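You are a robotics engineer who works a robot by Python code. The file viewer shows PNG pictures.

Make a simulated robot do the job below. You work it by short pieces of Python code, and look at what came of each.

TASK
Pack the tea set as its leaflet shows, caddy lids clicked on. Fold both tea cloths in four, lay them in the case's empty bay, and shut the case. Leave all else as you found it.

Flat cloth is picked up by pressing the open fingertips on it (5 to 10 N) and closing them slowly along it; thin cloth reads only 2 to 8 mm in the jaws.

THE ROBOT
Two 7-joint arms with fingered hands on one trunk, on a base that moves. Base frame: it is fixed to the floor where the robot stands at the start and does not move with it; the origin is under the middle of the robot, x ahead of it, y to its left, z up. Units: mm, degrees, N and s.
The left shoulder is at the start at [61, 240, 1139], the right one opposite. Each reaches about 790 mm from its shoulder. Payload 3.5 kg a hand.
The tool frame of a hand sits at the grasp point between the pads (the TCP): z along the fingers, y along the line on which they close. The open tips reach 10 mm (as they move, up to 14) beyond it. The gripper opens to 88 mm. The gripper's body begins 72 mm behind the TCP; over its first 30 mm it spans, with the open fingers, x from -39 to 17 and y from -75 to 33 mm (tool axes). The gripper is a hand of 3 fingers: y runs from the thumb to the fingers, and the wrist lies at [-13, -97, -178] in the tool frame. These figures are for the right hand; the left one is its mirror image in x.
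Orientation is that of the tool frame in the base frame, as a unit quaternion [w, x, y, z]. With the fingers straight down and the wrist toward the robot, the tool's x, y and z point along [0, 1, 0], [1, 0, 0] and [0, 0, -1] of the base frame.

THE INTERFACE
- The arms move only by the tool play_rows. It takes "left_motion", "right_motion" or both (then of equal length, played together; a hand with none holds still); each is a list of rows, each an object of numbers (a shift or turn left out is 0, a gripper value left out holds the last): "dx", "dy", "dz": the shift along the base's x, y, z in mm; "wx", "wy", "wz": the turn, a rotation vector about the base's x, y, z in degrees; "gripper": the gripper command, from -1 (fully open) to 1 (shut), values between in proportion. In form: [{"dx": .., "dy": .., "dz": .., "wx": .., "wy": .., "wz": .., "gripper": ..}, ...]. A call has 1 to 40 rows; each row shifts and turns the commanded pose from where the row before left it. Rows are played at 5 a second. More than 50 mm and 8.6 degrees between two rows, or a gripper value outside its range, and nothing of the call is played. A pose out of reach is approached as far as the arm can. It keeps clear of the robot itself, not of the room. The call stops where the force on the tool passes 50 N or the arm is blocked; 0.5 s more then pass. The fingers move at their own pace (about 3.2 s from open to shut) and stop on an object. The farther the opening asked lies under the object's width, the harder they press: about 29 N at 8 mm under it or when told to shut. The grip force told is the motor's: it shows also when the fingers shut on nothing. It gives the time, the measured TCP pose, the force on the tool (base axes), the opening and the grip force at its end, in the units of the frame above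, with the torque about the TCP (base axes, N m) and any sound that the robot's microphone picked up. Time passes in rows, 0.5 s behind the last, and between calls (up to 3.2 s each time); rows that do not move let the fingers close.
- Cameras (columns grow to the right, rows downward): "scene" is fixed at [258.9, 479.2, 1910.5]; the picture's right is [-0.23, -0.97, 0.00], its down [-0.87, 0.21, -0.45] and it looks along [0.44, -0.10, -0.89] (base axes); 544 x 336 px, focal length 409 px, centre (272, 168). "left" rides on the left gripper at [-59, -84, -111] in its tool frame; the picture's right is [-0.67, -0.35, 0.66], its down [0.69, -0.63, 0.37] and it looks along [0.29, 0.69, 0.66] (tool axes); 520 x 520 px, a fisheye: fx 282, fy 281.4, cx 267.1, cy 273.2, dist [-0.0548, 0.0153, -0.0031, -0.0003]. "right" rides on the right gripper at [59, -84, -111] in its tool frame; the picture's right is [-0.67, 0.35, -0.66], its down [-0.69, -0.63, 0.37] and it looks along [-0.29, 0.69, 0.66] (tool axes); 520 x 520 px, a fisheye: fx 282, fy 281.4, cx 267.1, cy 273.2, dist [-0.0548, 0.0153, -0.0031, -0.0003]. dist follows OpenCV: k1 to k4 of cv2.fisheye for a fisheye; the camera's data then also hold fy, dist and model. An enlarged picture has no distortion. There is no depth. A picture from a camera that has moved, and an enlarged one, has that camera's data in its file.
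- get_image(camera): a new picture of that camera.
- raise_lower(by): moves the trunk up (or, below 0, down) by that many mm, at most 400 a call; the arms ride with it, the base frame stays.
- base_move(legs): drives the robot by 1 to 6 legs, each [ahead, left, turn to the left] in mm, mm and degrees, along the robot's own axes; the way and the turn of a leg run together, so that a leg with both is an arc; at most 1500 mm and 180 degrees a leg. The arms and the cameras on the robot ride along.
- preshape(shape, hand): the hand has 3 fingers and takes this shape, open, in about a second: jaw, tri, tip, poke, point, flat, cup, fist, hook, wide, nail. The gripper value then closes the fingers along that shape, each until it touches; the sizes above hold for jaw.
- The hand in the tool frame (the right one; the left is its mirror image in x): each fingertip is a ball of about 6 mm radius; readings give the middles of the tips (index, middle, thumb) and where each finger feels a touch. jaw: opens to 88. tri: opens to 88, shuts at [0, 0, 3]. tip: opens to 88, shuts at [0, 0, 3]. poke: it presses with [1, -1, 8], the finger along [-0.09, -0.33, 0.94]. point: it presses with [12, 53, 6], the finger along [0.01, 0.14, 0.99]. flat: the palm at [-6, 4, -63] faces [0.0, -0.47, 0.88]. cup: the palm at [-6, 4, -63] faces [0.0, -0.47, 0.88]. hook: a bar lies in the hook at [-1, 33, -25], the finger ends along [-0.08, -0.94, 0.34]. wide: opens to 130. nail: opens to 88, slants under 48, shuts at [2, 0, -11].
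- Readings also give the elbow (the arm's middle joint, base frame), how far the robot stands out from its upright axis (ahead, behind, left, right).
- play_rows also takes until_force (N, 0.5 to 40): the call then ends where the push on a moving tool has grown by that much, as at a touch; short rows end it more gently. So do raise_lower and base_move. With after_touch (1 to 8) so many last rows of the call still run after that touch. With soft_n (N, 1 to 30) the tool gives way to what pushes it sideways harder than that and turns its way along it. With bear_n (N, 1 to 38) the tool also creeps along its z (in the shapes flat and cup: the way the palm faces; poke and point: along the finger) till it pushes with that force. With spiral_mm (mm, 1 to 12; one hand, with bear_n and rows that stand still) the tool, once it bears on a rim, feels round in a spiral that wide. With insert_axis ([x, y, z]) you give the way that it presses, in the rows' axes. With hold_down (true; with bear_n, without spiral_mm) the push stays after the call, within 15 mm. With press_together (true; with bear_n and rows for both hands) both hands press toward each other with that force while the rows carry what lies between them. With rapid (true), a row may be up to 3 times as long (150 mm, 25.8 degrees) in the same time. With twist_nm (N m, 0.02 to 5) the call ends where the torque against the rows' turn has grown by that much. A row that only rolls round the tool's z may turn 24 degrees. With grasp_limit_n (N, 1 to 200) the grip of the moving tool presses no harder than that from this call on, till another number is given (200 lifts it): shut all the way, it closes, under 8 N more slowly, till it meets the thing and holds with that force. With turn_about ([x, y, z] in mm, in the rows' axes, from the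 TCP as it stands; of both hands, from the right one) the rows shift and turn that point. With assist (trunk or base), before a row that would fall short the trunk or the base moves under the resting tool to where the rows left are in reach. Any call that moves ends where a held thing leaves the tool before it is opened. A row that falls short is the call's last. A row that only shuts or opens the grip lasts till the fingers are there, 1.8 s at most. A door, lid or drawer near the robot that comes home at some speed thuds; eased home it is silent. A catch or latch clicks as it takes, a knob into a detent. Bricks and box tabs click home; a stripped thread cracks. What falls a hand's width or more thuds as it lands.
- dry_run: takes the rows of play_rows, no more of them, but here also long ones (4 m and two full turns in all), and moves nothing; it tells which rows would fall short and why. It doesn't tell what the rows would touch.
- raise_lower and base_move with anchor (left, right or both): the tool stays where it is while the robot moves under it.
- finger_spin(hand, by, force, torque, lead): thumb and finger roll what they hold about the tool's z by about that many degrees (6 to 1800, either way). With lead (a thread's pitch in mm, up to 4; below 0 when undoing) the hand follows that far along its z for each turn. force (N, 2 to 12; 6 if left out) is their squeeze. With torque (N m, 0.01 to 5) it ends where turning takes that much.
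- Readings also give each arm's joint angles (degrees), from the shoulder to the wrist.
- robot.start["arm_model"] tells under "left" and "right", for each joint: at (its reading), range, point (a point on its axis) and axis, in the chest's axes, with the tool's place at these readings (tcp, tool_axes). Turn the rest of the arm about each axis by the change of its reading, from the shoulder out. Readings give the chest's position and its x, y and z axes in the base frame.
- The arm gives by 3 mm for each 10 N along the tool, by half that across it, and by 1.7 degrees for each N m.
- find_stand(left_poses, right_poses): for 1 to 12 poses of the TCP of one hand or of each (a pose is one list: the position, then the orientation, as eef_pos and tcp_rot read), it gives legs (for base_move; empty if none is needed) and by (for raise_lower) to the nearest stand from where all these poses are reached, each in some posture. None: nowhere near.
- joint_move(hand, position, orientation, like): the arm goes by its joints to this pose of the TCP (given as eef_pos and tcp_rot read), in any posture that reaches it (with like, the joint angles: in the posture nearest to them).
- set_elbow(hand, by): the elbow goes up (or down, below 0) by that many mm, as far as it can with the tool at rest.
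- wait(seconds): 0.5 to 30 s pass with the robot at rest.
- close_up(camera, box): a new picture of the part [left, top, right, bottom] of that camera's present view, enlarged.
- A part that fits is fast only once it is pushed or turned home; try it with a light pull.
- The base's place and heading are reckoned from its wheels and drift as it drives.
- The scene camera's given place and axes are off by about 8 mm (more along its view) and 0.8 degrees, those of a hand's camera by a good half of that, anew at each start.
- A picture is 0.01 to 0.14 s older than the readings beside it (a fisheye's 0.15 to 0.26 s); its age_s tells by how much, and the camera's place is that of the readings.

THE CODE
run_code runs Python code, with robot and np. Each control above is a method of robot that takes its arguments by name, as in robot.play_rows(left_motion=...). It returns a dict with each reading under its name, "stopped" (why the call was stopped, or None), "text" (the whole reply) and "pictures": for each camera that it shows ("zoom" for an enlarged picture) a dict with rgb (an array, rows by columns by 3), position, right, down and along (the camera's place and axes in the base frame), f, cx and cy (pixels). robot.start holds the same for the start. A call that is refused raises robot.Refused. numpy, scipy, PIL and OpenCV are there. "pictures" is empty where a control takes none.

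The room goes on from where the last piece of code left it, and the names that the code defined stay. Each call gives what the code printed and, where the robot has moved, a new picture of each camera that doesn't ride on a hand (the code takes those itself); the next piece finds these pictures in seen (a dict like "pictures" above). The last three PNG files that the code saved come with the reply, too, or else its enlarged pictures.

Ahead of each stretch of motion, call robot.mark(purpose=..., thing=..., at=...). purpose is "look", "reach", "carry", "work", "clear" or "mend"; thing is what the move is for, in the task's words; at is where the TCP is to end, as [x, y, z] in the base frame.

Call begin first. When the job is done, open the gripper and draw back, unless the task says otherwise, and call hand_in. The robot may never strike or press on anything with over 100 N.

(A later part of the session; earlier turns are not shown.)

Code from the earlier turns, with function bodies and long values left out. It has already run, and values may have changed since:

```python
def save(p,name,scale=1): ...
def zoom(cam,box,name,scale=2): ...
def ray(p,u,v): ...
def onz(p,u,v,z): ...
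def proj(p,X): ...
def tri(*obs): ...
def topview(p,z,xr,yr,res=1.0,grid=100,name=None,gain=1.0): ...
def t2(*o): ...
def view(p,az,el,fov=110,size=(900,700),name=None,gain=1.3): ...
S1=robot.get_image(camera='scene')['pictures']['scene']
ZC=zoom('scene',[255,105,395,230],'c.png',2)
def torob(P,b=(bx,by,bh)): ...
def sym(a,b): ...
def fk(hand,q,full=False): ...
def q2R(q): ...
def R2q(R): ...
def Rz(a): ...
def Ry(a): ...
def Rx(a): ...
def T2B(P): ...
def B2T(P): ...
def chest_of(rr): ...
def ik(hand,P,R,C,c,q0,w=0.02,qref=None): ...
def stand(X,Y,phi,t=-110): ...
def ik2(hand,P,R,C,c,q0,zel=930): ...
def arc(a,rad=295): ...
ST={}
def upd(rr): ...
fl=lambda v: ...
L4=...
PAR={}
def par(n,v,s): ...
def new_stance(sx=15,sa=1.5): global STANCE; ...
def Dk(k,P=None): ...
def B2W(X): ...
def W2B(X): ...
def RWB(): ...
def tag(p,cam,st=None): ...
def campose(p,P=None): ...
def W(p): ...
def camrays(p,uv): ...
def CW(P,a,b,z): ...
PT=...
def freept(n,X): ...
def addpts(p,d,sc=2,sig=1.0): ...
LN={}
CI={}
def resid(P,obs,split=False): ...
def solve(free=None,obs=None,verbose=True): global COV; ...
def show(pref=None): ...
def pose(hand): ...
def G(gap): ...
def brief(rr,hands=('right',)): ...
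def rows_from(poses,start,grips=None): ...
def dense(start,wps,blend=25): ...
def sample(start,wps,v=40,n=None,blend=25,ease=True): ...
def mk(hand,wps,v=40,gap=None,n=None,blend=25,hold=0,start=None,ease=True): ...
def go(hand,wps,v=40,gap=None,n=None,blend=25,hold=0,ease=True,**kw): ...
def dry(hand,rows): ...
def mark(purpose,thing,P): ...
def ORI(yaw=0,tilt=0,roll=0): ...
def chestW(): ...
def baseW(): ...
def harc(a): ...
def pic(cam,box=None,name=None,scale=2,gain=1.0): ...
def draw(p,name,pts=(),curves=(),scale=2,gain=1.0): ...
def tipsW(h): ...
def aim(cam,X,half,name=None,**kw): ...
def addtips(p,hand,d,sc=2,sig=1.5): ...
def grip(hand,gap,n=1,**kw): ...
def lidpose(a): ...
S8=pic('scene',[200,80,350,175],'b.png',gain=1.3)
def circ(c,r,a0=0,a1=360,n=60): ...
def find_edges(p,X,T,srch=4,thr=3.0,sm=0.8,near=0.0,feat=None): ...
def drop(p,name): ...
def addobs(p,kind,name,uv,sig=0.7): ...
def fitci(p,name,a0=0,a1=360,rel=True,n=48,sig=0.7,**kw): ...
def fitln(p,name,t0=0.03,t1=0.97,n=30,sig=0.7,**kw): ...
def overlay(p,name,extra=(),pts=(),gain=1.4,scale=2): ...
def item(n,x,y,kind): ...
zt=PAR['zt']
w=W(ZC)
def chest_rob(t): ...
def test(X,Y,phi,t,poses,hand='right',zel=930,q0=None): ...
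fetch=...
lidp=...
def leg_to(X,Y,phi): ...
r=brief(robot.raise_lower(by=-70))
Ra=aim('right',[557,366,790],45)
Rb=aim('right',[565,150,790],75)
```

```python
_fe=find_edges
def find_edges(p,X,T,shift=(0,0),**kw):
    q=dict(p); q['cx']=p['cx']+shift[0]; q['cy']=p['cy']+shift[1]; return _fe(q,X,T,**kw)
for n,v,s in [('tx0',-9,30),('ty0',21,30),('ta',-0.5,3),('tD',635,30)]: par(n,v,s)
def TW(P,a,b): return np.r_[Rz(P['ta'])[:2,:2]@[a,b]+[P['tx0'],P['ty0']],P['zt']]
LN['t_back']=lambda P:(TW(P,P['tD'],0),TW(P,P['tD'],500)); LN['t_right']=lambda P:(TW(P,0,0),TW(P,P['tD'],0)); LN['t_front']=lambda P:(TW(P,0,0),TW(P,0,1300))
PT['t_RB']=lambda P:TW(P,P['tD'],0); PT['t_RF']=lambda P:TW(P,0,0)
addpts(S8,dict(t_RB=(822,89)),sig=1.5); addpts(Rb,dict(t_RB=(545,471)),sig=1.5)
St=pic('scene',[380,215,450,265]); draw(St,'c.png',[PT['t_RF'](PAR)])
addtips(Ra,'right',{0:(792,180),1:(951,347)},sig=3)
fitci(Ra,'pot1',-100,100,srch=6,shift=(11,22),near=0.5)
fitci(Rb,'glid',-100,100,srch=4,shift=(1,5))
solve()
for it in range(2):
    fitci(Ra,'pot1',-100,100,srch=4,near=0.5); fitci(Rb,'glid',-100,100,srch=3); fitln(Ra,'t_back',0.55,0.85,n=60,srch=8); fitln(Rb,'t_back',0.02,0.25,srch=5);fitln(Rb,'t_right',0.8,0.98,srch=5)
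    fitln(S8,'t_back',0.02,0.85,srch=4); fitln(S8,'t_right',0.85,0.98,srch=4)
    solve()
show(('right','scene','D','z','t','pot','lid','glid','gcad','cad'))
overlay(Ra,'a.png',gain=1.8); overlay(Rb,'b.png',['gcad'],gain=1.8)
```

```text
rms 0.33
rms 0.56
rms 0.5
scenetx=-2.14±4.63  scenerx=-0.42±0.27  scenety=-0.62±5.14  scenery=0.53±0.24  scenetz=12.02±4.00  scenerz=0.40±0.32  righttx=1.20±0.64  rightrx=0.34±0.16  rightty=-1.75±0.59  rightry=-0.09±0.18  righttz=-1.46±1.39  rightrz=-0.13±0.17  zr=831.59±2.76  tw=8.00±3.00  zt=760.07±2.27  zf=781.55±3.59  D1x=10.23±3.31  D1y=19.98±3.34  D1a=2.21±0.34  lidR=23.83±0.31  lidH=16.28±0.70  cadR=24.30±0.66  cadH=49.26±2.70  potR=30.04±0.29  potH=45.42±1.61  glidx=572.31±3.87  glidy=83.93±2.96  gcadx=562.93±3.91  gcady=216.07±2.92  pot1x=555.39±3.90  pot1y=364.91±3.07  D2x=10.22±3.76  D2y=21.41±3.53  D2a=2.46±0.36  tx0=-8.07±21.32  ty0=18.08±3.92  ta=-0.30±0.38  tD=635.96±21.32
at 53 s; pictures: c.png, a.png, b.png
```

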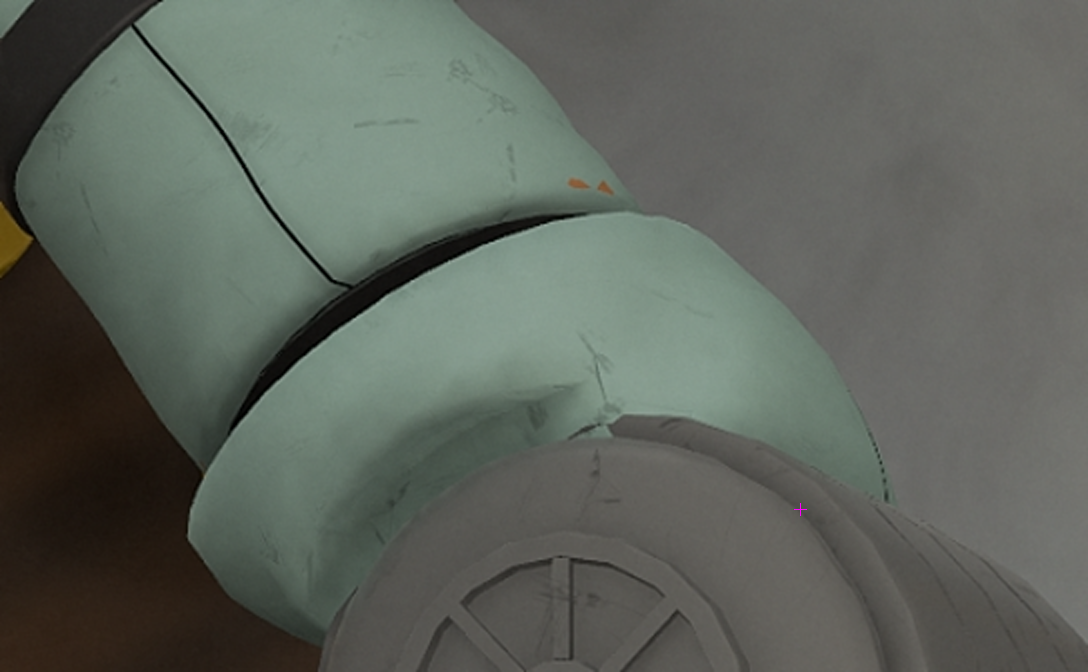

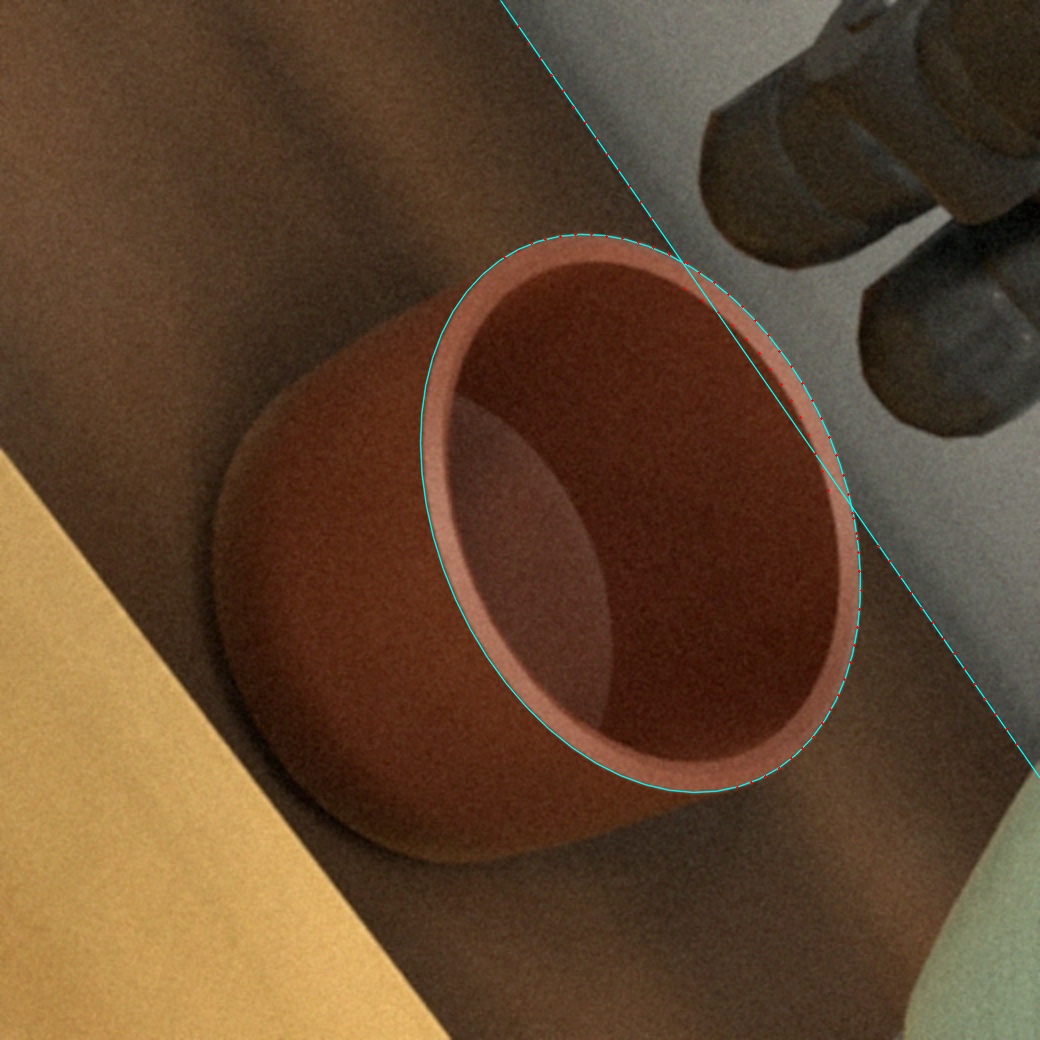

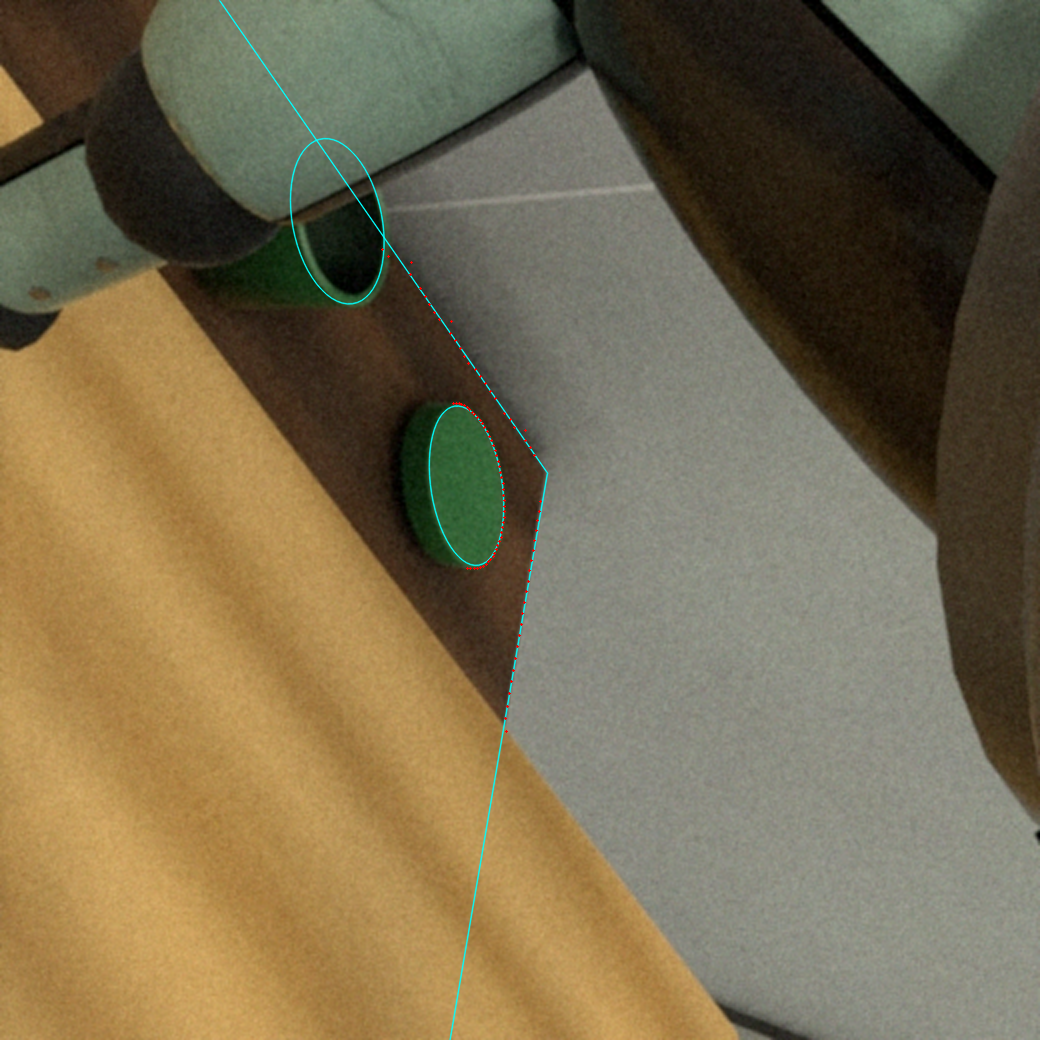

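```python
par('plugH',6,10); CI['glid_b']=lambda P:(np.array([P['glidx'],P['glidy'],P['zt']+P['plugH']]),P['lidR'])
solve(); show(('z','pot','lid','glid','gcad','cad','plug'))
def top(n): return CI[n](PAR)[0]
Pp=top('pot1'); Rp=ORI(15)
mark('reach','pot',Pp-[0,0,12])
r=go('right',[([520,370,905],Rp),(Pp+[0,0,30],Rp)],v=30,hold=1)
Rc=aim('right',Pp,100)
fitci(Rc,'pot1',-100,20,srch=8,near=0.5); overlay(Rc,'a.png',pts=tipsW('right'),gain=1.8)
```

```text
rms 0.46
zr=831.25±2.77  zt=758.67±2.30  zf=781.48±3.59  lidR=24.48±0.34  lidH=18.50±0.85  cadR=24.32±0.67  cadH=49.31±2.71  potR=30.20±0.29  potH=45.55±1.61  glidx=570.27±3.88  glidy=86.49±3.00  gcadx=563.87±3.93  gcady=215.97±2.93  pot1x=556.06±3.91  pot1y=365.05±3.08  plugH=8.53±1.88
t=55.0 stop=None
 right: W[557.2 365.5 832.2] rot[ 0.1  0.2 14.7] F[-1.5  0.3 -0.6] gap 75.0 grip 0.1 elbow [240. 168. 927.] q[69, 50, -11, 61, 62, -92, 51]
  > right joints allow a turn about the tool's z of: [60.0, -50.0]
at 55 s; pictures: scene, a.png
```

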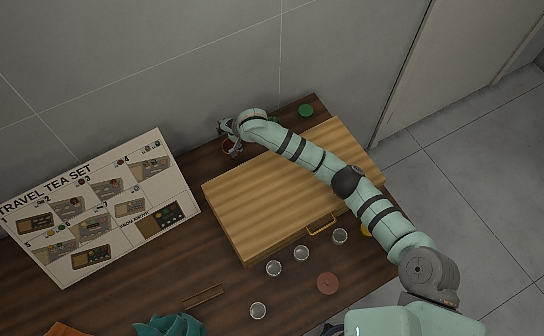

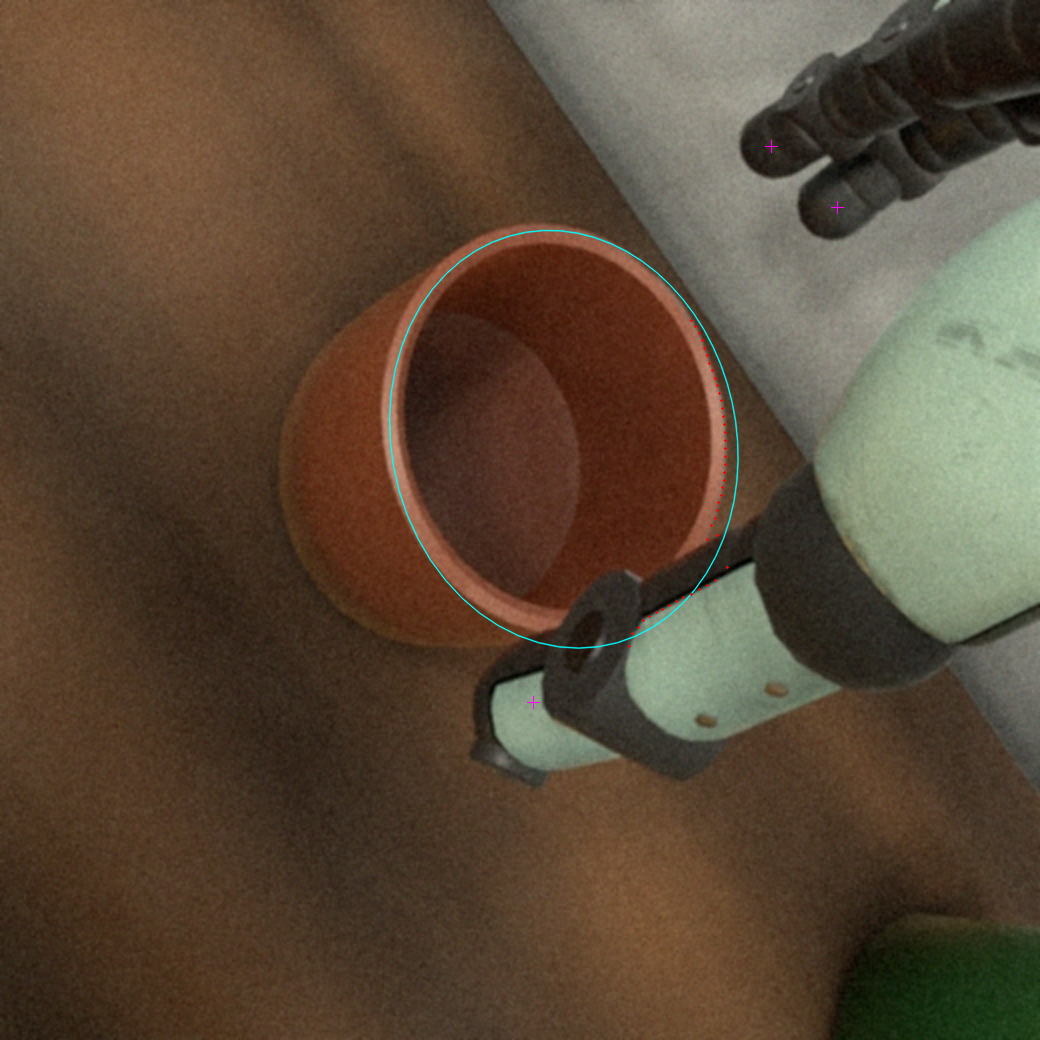

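```python
addtips(Rc,'right',{0:(773,146),1:(831,206)},sig=2)
for it in range(2):
    fitci(Rc,'pot1',-30,110,srch=6 if it==0 else 3,near=0.5,shift=(-3,-3) if it==0 else (0,0)); fitln(Rc,'t_back',0.7,0.9,n=40,srch=8); solve()
show(('right','z','pot','D2')); overlay(Rc,'a.png',pts=tipsW('right'),gain=1.8)
Pp=top('pot1'); print(Pp,pose('right')[0])
brief(robot.set_elbow(hand='right',by=40))
r=go('right',[(Pp+[0,0,12],Rp),(Pp-[0,0,12],Rp)],v=15,blend=5,until_force=7)
if not r['stopped']: grip('right',0,n=2,grasp_limit_n=12)
print(ST['right_fingertips'])
Rd=aim('right',Pp,110); overlay(Rd,'b.png',['pot1'],pts=tipsW('right'),gain=1.8)
```

```text
rms 0.47
rms 0.47
righttx=3.10±0.44  rightrx=0.54±0.07  rightty=-1.04±0.34  rightry=-0.68±0.11  righttz=-1.43±1.31  rightrz=-0.44±0.16  zr=832.04±2.72  zt=757.85±2.15  zf=781.18±3.55  potR=30.27±0.26  potH=45.70±1.25  pot1x=549.74±3.54  pot1y=367.91±2.95  D2x=2.67±3.49  D2y=25.69±3.40  D2a=2.23±0.34
[549.74130621 367.91408718 803.54584773] [551.61645417 367.21261038 832.2       ]
t=55.9 stop=None
 right: W[551.4 368.3 832. ] rot[-0.   0.3 14.9] F[-0.5 -1.2 -1.5] gap 75.0 grip 0.0 elbow [242. 146. 967.] q[74, 61, -34, 62, 74, -82, 56]
t=58.0 stop=None
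 right: W[549.9 366.9 791.5] rot[ 0.1  0.3 14.9] F[-0.6  1.2 -0.7] gap 75.0 grip 0.1 elbow [237. 144. 949.] q[70, 59, -34, 61, 71, -77, 55]
  > right joints allow a turn about the tool's z of: [60.0, -50.0]
t=59.8 stop=None
 right: W[550.  366.8 791.6] rot[ 0.1  0.3 14.9] F[-0.5  1.4 -0.7] gap 52.0 grip 12.2 elbow [237. 144. 949.] q[70, 59, -34, 61, 71, -77, 55]
  > left_mean force: [0.53, 1.65, -0.42]
  > right_mean force: [-0.88, 1.36, -0.7]
  > right_touch: [[5.4, 27.9, 3.4], [-7.5, 26.7, 3.1], [0.2, -30.2, 2.9]]
  > right joints allow a turn about the tool's z of: [60.0, -50.0]
[[5.0, 31.1, 3.2], [-9.5, 31.0, 3.2], [-0.9, -33.9, 2.8]]
at 60 s; pictures: scene, a.png, b.png
```

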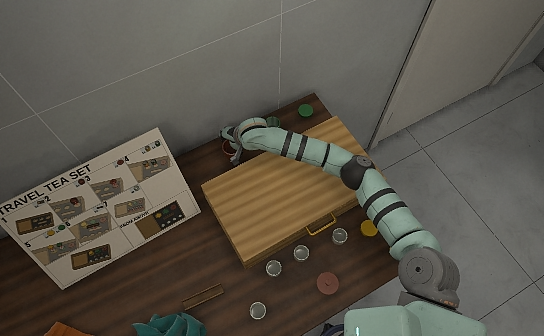

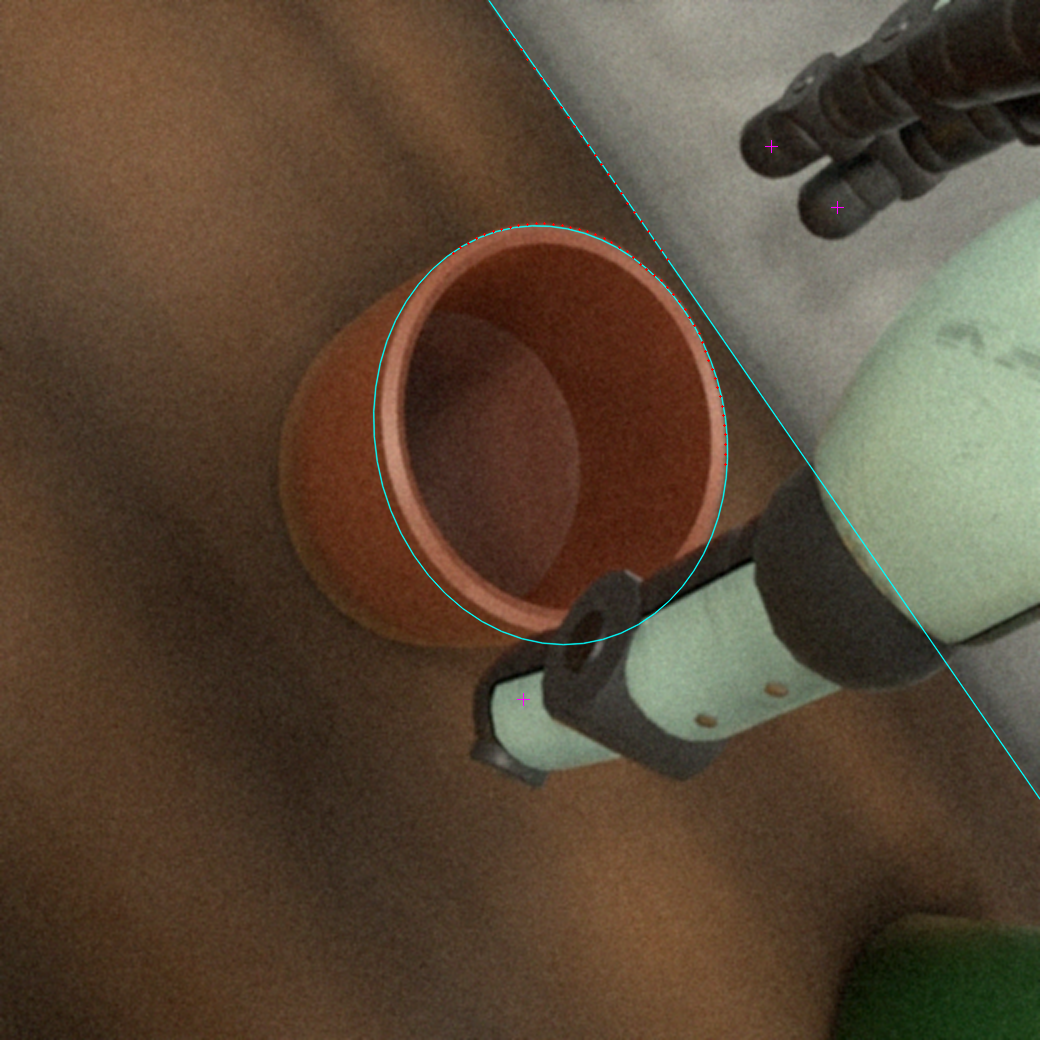

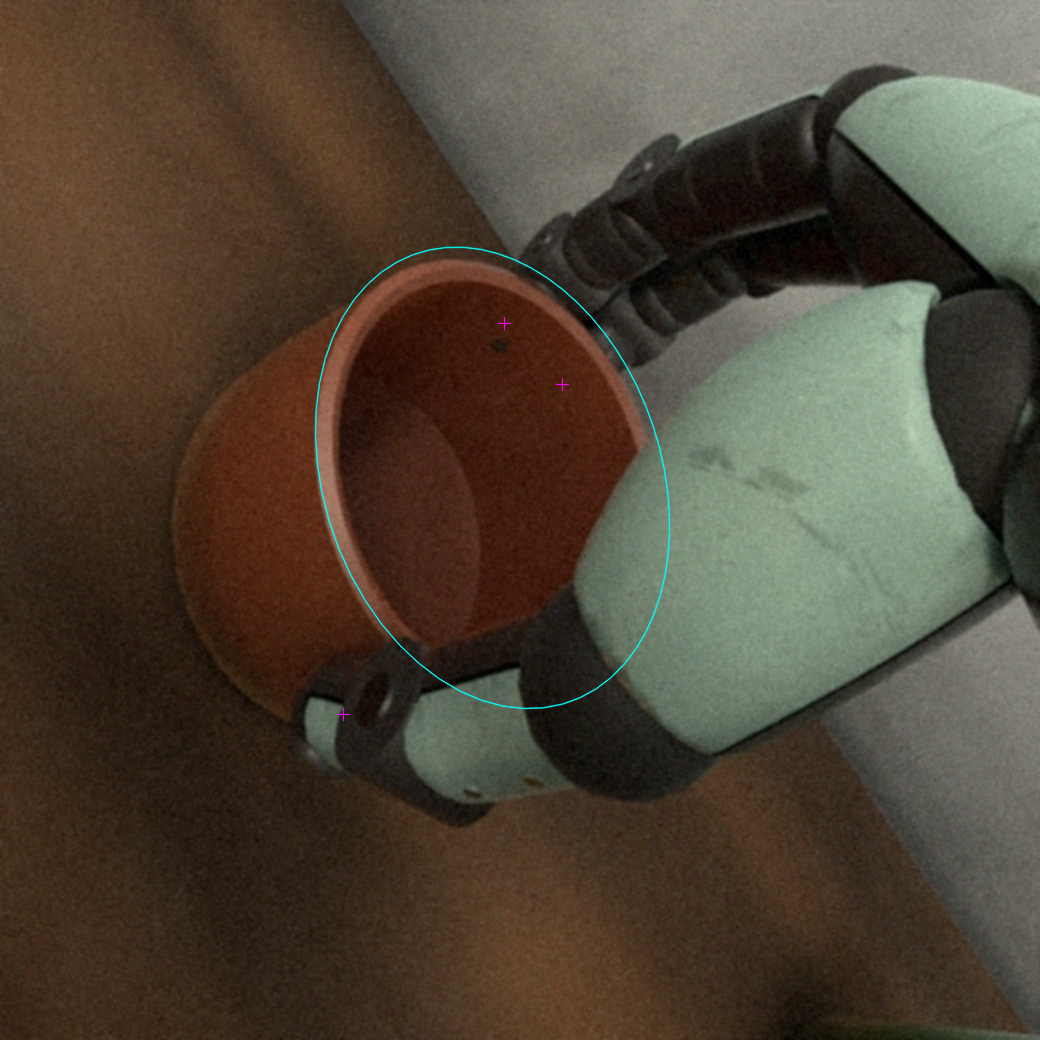

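```python
Sx=pic('scene',[100,230,300,336])
topview(W(Sx),760,(-30,480),(380,1000),0.6,50,'a.png',1.5)
topview(W(L4),760,(-30,480),(380,1400),1.0,50,'b.png',1.5);
```

```text
at 60 s; pictures: a.png, b.png
```

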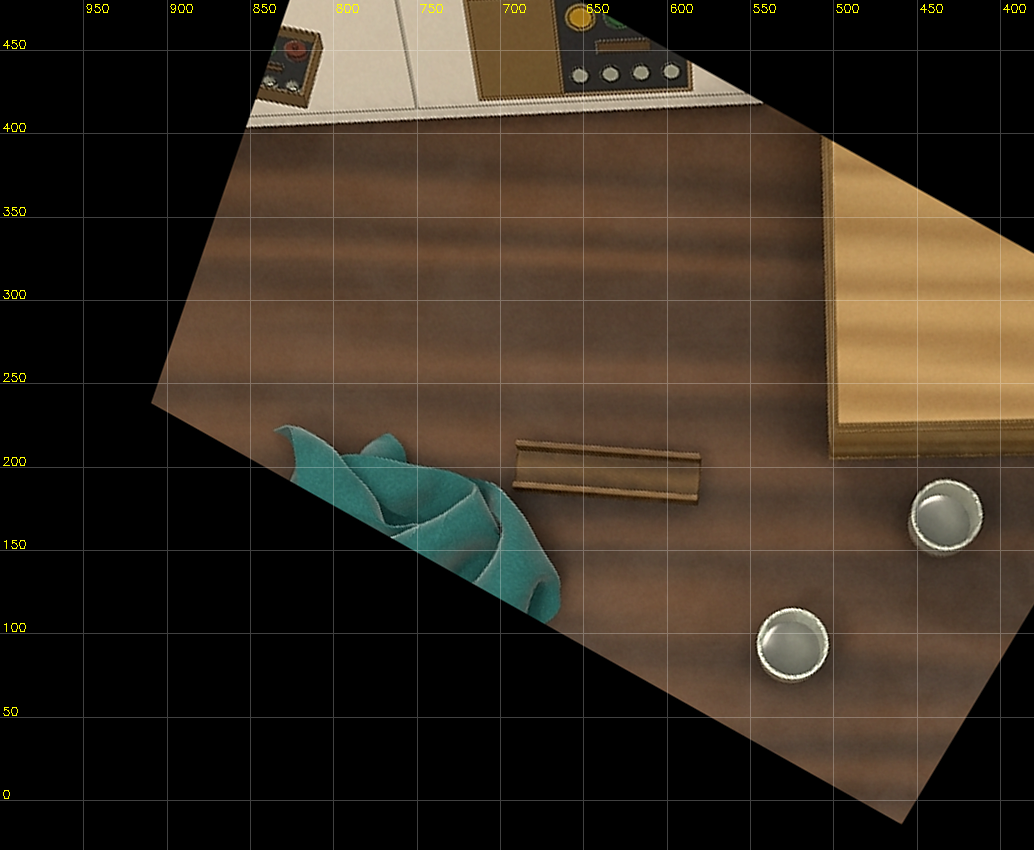

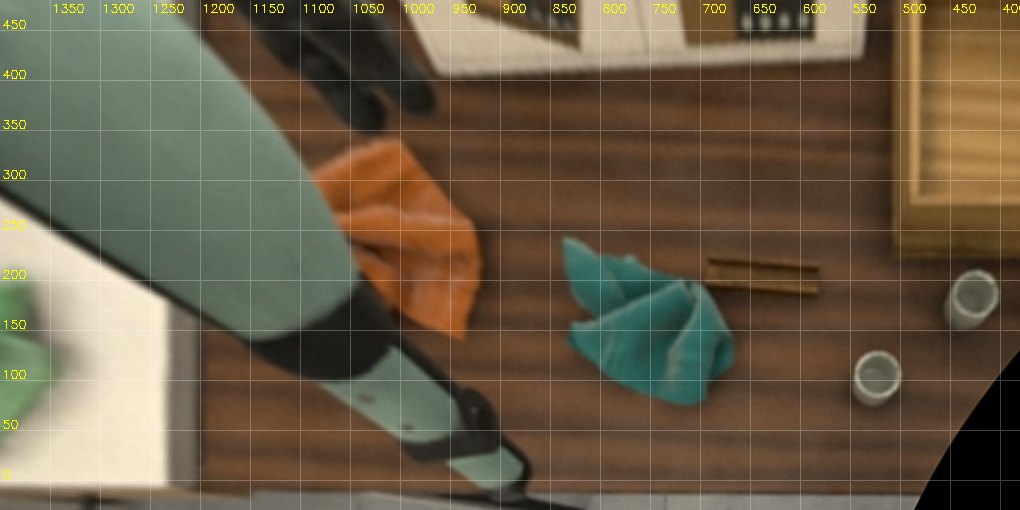

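```python
p,R=pose('right'); zg=p[2]; B_=np.array([275,585,zg]); Rb_=ORI(40)
mark('carry','pot (out from behind the case)',B_)
r=go('right',[(p+[0,0,60],R),(p+[-10,10,115],R),([330,560,905],Rb_),(B_+[0,0,70],Rb_),(B_+[0,0,10],Rb_)],v=40)
r=go('right',[(B_-[0,0,4],Rb_)],v=4,until_force=5,ease=False)
```

```text
t=63.8 stop=None
 right: W[275.2 585.5 802.3] rot[ 0.1 -0.4 39.9] F[ 0.3  0.4 -1.6] gap 52.0 grip 12.2 elbow [229. 229. 925.] q[76, 44, -49, 101, 71, -101, 90]
  > right_touch: [[5.1, 28.0, 2.9], [-7.6, 26.9, 3.3], [-0.3, -29.8, 2.4]]
  > right joints allow a turn about the tool's z of: [60.0, -130.0]
t=65.3 stop=stopped in row 4 (right hand): the force on the tool changed by as much as was asked; the commanded pose now lies on the row's line, as far along as the tool got
 right: W[275.4 585.1 791.8] rot[-0.1  0.2 39.8] F[ 0.3 -0.4  0.4] gap 52.0 grip 12.1 elbow [227. 230. 920.] q[76, 43, -49, 100, 70, -100, 89]
  > right_touch: [[5.3, 28.3, 2.4], [-8.0, 26.9, 2.6], [0.0, -29.9, 2.6]]
  > right joints allow a turn about the tool's z of: [60.0, -130.0]
  > stopped in row 4 (right hand): the force on the tool changed by as much as was asked; the commanded pose now lies on the row's line, as far along as the tool got
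at 65 s; pictures: scene
```

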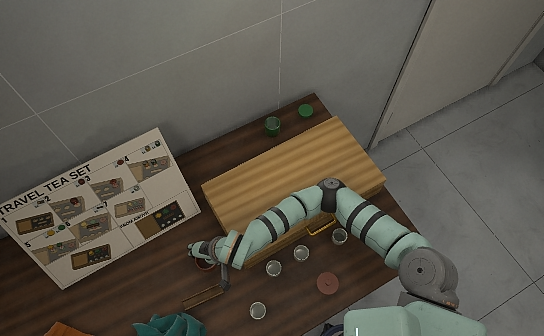

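```python
def release(hand,gap,wps,v=40,wait=2,**kw):
    rows=[dict(gripper=G(gap))]+[{}]*wait+mk(hand,wps,v,**kw); return brief(robot.play_rows(**{hand+'_motion':rows}),(hand,))
p,R=pose('right'); Pg=top('gcad'); print(Pg); Rg=ORI(0)
mark('reach','green caddy',Pg-[0,0,12])
r=release('right',70,[(p+[0,0,60],R),(p+[20,-30,125],R),([510,235,915],Rg),(Pg+[-3,0,70],Rg),(Pg+[0,0,32],Rg)],wait=1)
Re=aim('right',Pg,100)
overlay(Re,'a.png',['gcad','gcad_b'],pts=tipsW('right'),gain=1.8)
Rf=aim('right',top('glid'),45); overlay(Rf,'b.png',['glid','glid_b'],gain=1.8)
```

```text
[558.0578673  219.09392846 807.31925222]
t=71.0 stop=None
 right: W[558.  218.6 838.6] rot[0.  0.  0.4] F[0.5 0.1 0.3] gap 70.8 grip 0.0 elbow [216.  51. 986.] q[59, 77, -28, 70, 80, -81, 64]
  > right joints allow a turn about the tool's z of: [70.0, -60.0]
at 71 s; pictures: scene, a.png, b.png
```

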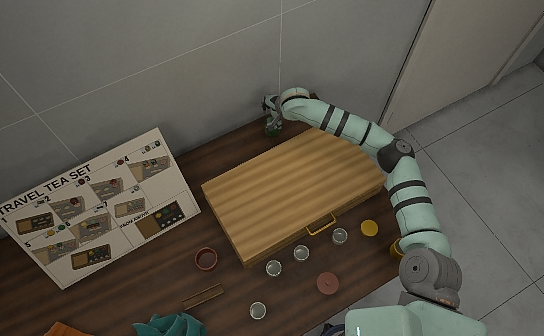

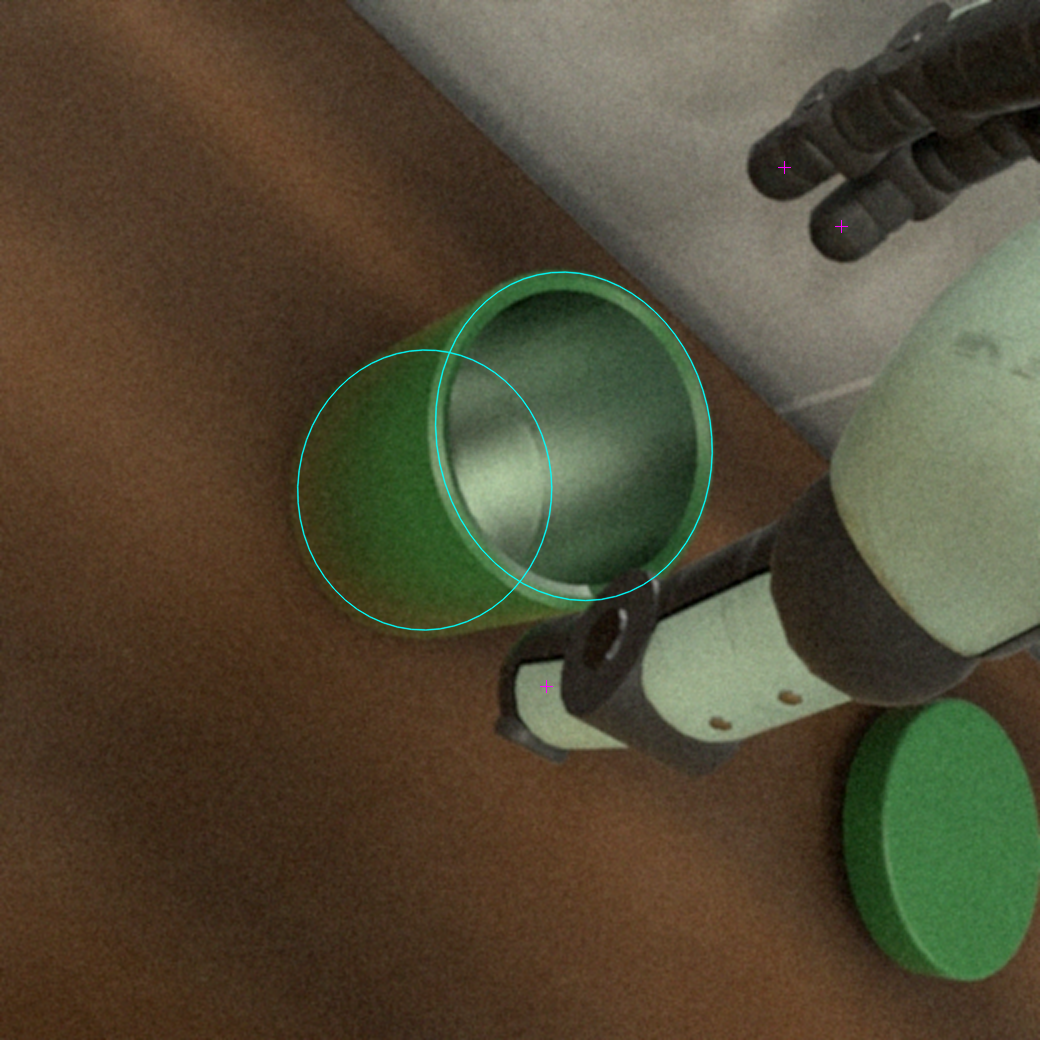

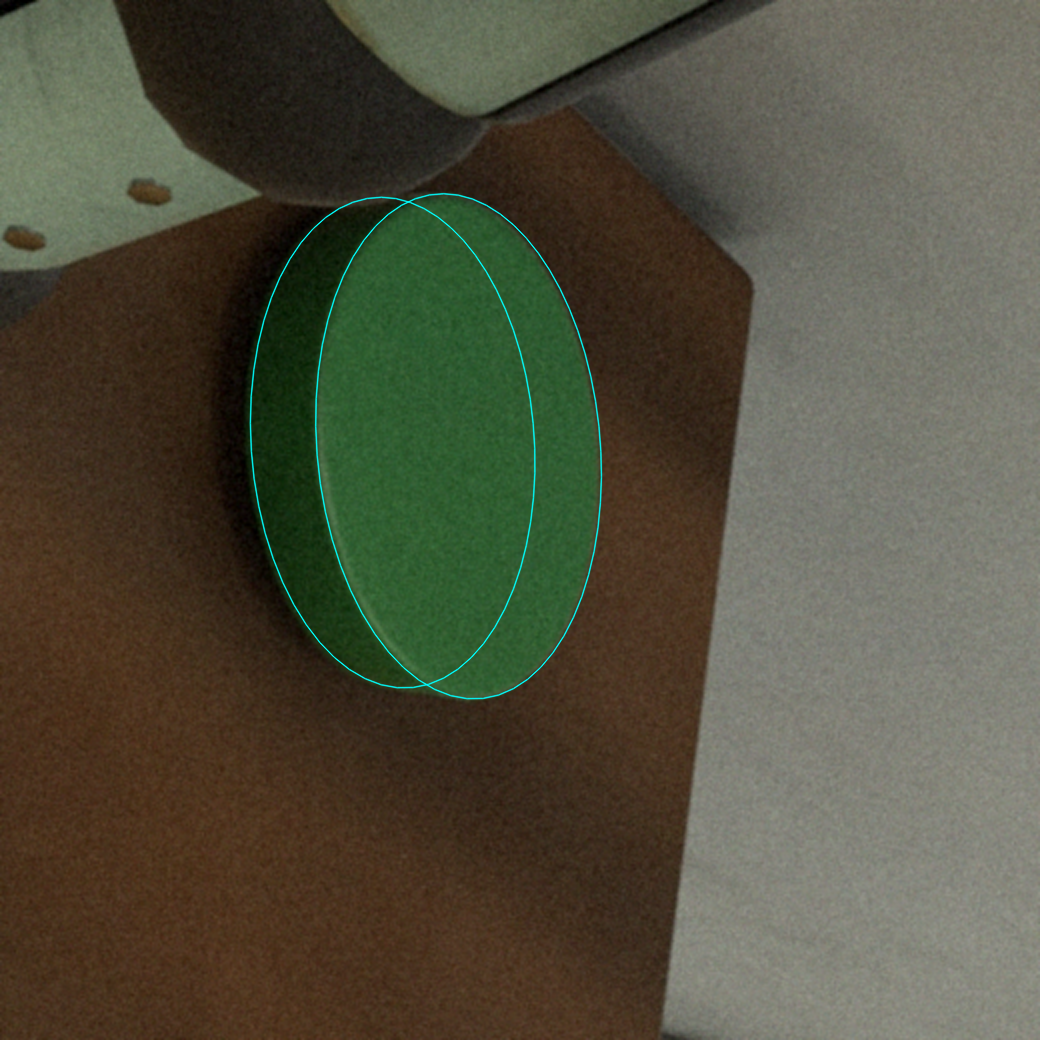

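```python
fitci(Re,'gcad',-60,110,srch=4,near=0.5); fitci(Re,'gcad',-60,240,srch=4,near=0.5,thr=6)
fitci(Rf,'glid',-95,80,srch=4); fitci(Rf,'glid_b',130,250,srch=4); fitln(Rf,'t_right',0.85,0.98,srch=6); addpts(Rf,dict(t_RB=(755,279)),sig=3); fitln(Re,'t_back',0.3,0.6,n=40,srch=6)
fitci(Ra,'pot1',-100,260,srch=3,near=0.5,thr=6); fitci(Rc,'pot1',-40,230,srch=6,near=0.5,thr=6)
solve(); show(('right','z','pot','D2','cad','lid','plug','g')); overlay(Re,'a.png',gain=1.8); overlay(Rc,'b.png',gain=1.8)
Pg=top('gcad')
r=go('right',[(Pg+[0,0,12],Rg),(Pg-[0,0,12],Rg)],v=15,blend=5,until_force=7,gap=66)
if not r['stopped']: grip('right',0,n=2,grasp_limit_n=12)
print(ST['right_fingertips'])
```

```text
rms 0.5
righttx=2.99±0.31  rightrx=0.56±0.05  rightty=-1.07±0.30  rightry=-0.65±0.06  righttz=-2.23±1.12  rightrz=-0.24±0.07  zr=833.36±2.55  zt=759.04±1.28  zf=782.38±3.36  lidR=24.41±0.21  lidH=17.45±0.68  cadR=24.15±0.32  cadH=50.22±1.15  potR=30.13±0.14  potH=43.99±0.97  glidx=564.63±3.04  glidy=90.72±2.78  gcadx=557.19±3.04  gcady=220.46±2.74  pot1x=550.65±2.92  pot1y=367.91±2.73  D2x=3.39±3.00  D2y=24.70±3.13  D2a=2.34±0.33  plugH=7.17±0.76
t=73.1 stop=None
 right: W[557.5 220.7 797.2] rot[ 0.   0.2 -0.1] F[-0.3 -0.8 -0.5] gap 64.8 grip 0.0 elbow [215.  52. 968.] q[56, 75, -29, 69, 76, -76, 64]
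  > right joints allow a turn about the tool's z of: [70.0, -60.0]
t=74.8 stop=None
 right: W[557.3 220.6 797.5] rot[ 0.   0.2 -0.1] F[-0.2 -0.8 -0.5] gap 41.4 grip 12.3 elbow [215.  52. 968.] q[56, 75, -29, 69, 76, -76, 64]
  > left_mean force: [-0.55, 1.69, -0.56]
  > right_mean force: [-0.12, -0.82, -0.4]
  > right_touch: [[4.8, 23.7, 2.8], [-7.8, 22.1, 3.3], [-0.2, -25.9, 2.3]]
  > right joints allow a turn about the tool's z of: [70.0, -60.0]
[[5.5, 26.0, 2.2], [-9.1, 25.6, 2.8], [0.3, -28.1, 2.9]]
at 75 s; pictures: scene, a.png, b.png
```

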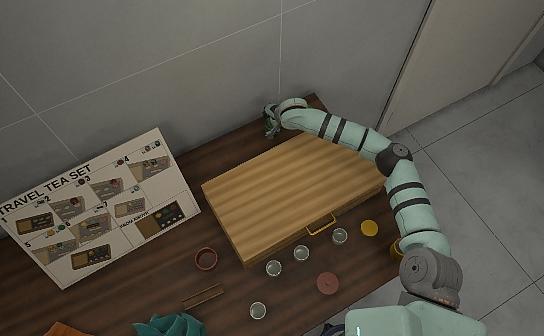

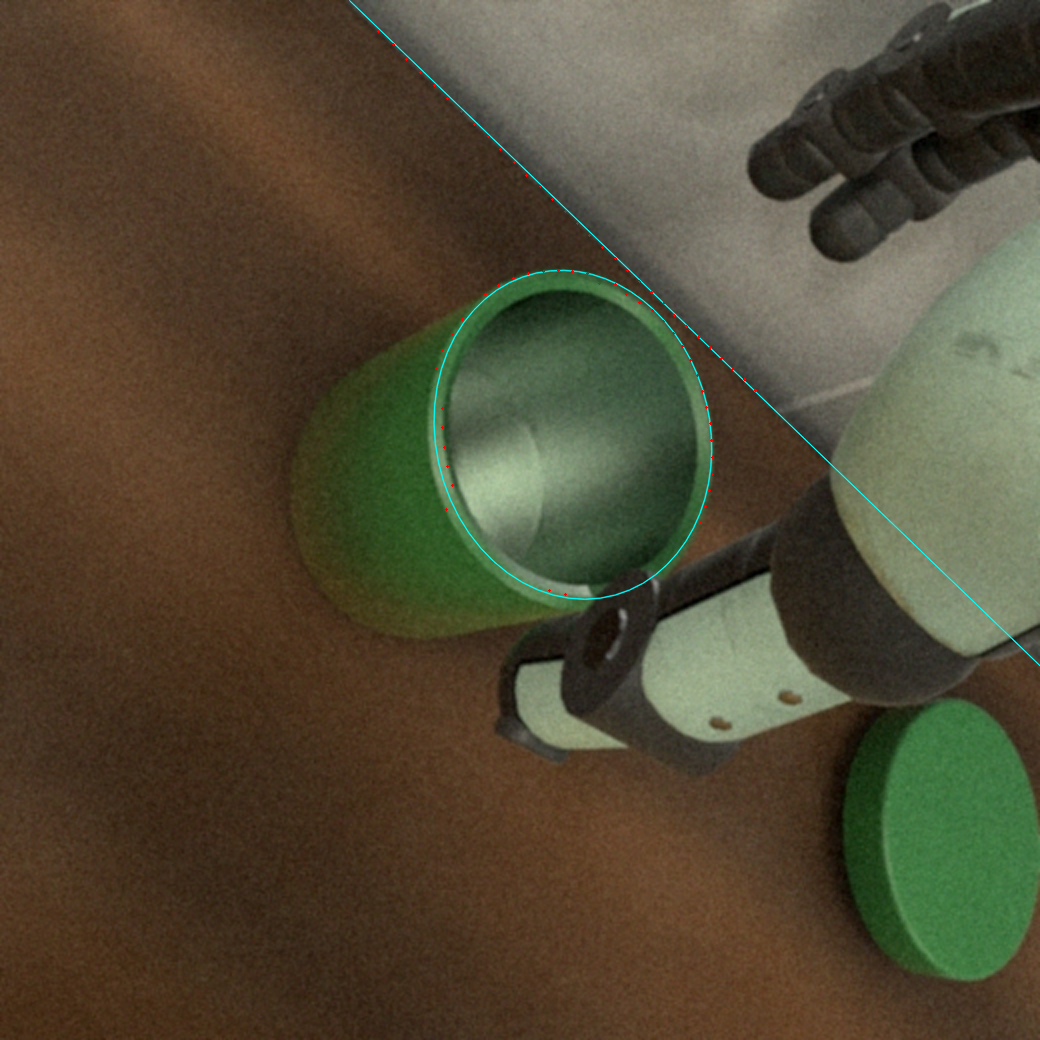

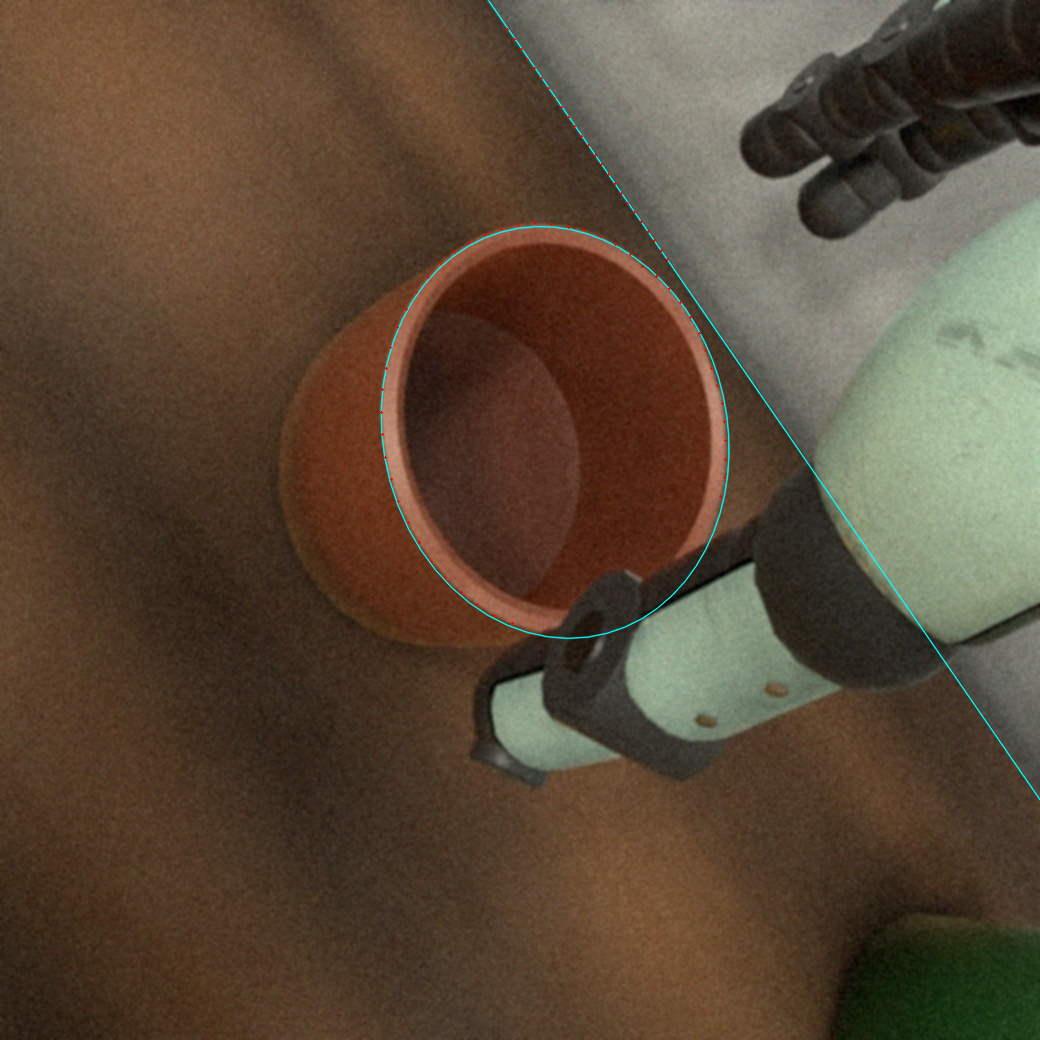

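```python
p,R=pose('right'); zg=p[2]; C_=np.array([358,582,zg])
mark('carry','green caddy (out from behind the case)',C_)
r=go('right',[(p+[0,0,60],R),(p+[-10,10,112],R),([375,555,910],Rb_),(C_+[0,0,70],Rb_),(C_+[0,0,9],Rb_)],v=42)
r=go('right',[(C_-[0,0,4],Rb_)],v=4,until_force=5,ease=False)
p,R=pose('right'); Pl=top('glid'); Rl=ORI(-5)
if abs(p[2]-zg)<3:
    mark('reach','green caddy lid',Pl-[0,0,3])
    r=release('right',64,[(p+[0,0,60],R),(p+[10,-30,118],R),([520,120,915],Rl),(Pl+[-5,0,80],Rl),(Pl+[-1,0,35],Rl)],wait=1,v=45)
    Rg_=aim('right',Pl,100)
    overlay(Rg_,'a.png',['glid','glid_b'],pts=tipsW('right'),gain=1.8)
```

```text
t=79.0 stop=None
 right: W[358.4 582.7 806.5] rot[ 0.1 -0.2 40. ] F[-0.6 -0.3 -1.9] gap 41.2 grip 11.6 elbow [230. 231. 930.] q[77, 43, -43, 84, 70, -91, 70]
  > right_touch: [[3.9, 22.8, 3.7], [-8.2, 22.1, 2.5], [1.1, -24.8, 3.0]]
  > right joints allow a turn about the tool's z of: [90.0, -90.0]
t=80.8 stop=stopped in row 4 (right hand): the force on the tool changed by as much as was asked; the commanded pose now lies on the row's line, as far along as the tool got
 right: W[357.9 581.8 797.2] rot[ 0.1 -0.2 40. ] F[ 0.1 -0.8  0.8] gap 41.2 grip 11.3 elbow [229. 231. 925.] q[76, 43, -44, 84, 69, -89, 70]
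  > right_touch: [[5.2, 22.9, 3.3], [-8.0, 22.9, 3.1], [0.4, -25.6, 3.3]]
  > right joints allow a turn about the tool's z of: [90.0, -90.0]
  > stopped in row 4 (right hand): the force on the tool changed by as much as was asked; the commanded pose now lies on the row's line, as far along as the tool got
t=86.0 stop=None
 right: W[564.5  88.9 810.6] rot[ 0.2 -0.  -5. ] F[-1.1 -0.5 -0.6] gap 66.4 grip 0.0 elbow [189.   1. 996.] q[43, 85, -23, 63, 85, -67, 52]
  > right joints allow a turn about the tool's z of: [70.0, -50.0]
at 86 s; pictures: scene, a.png
```

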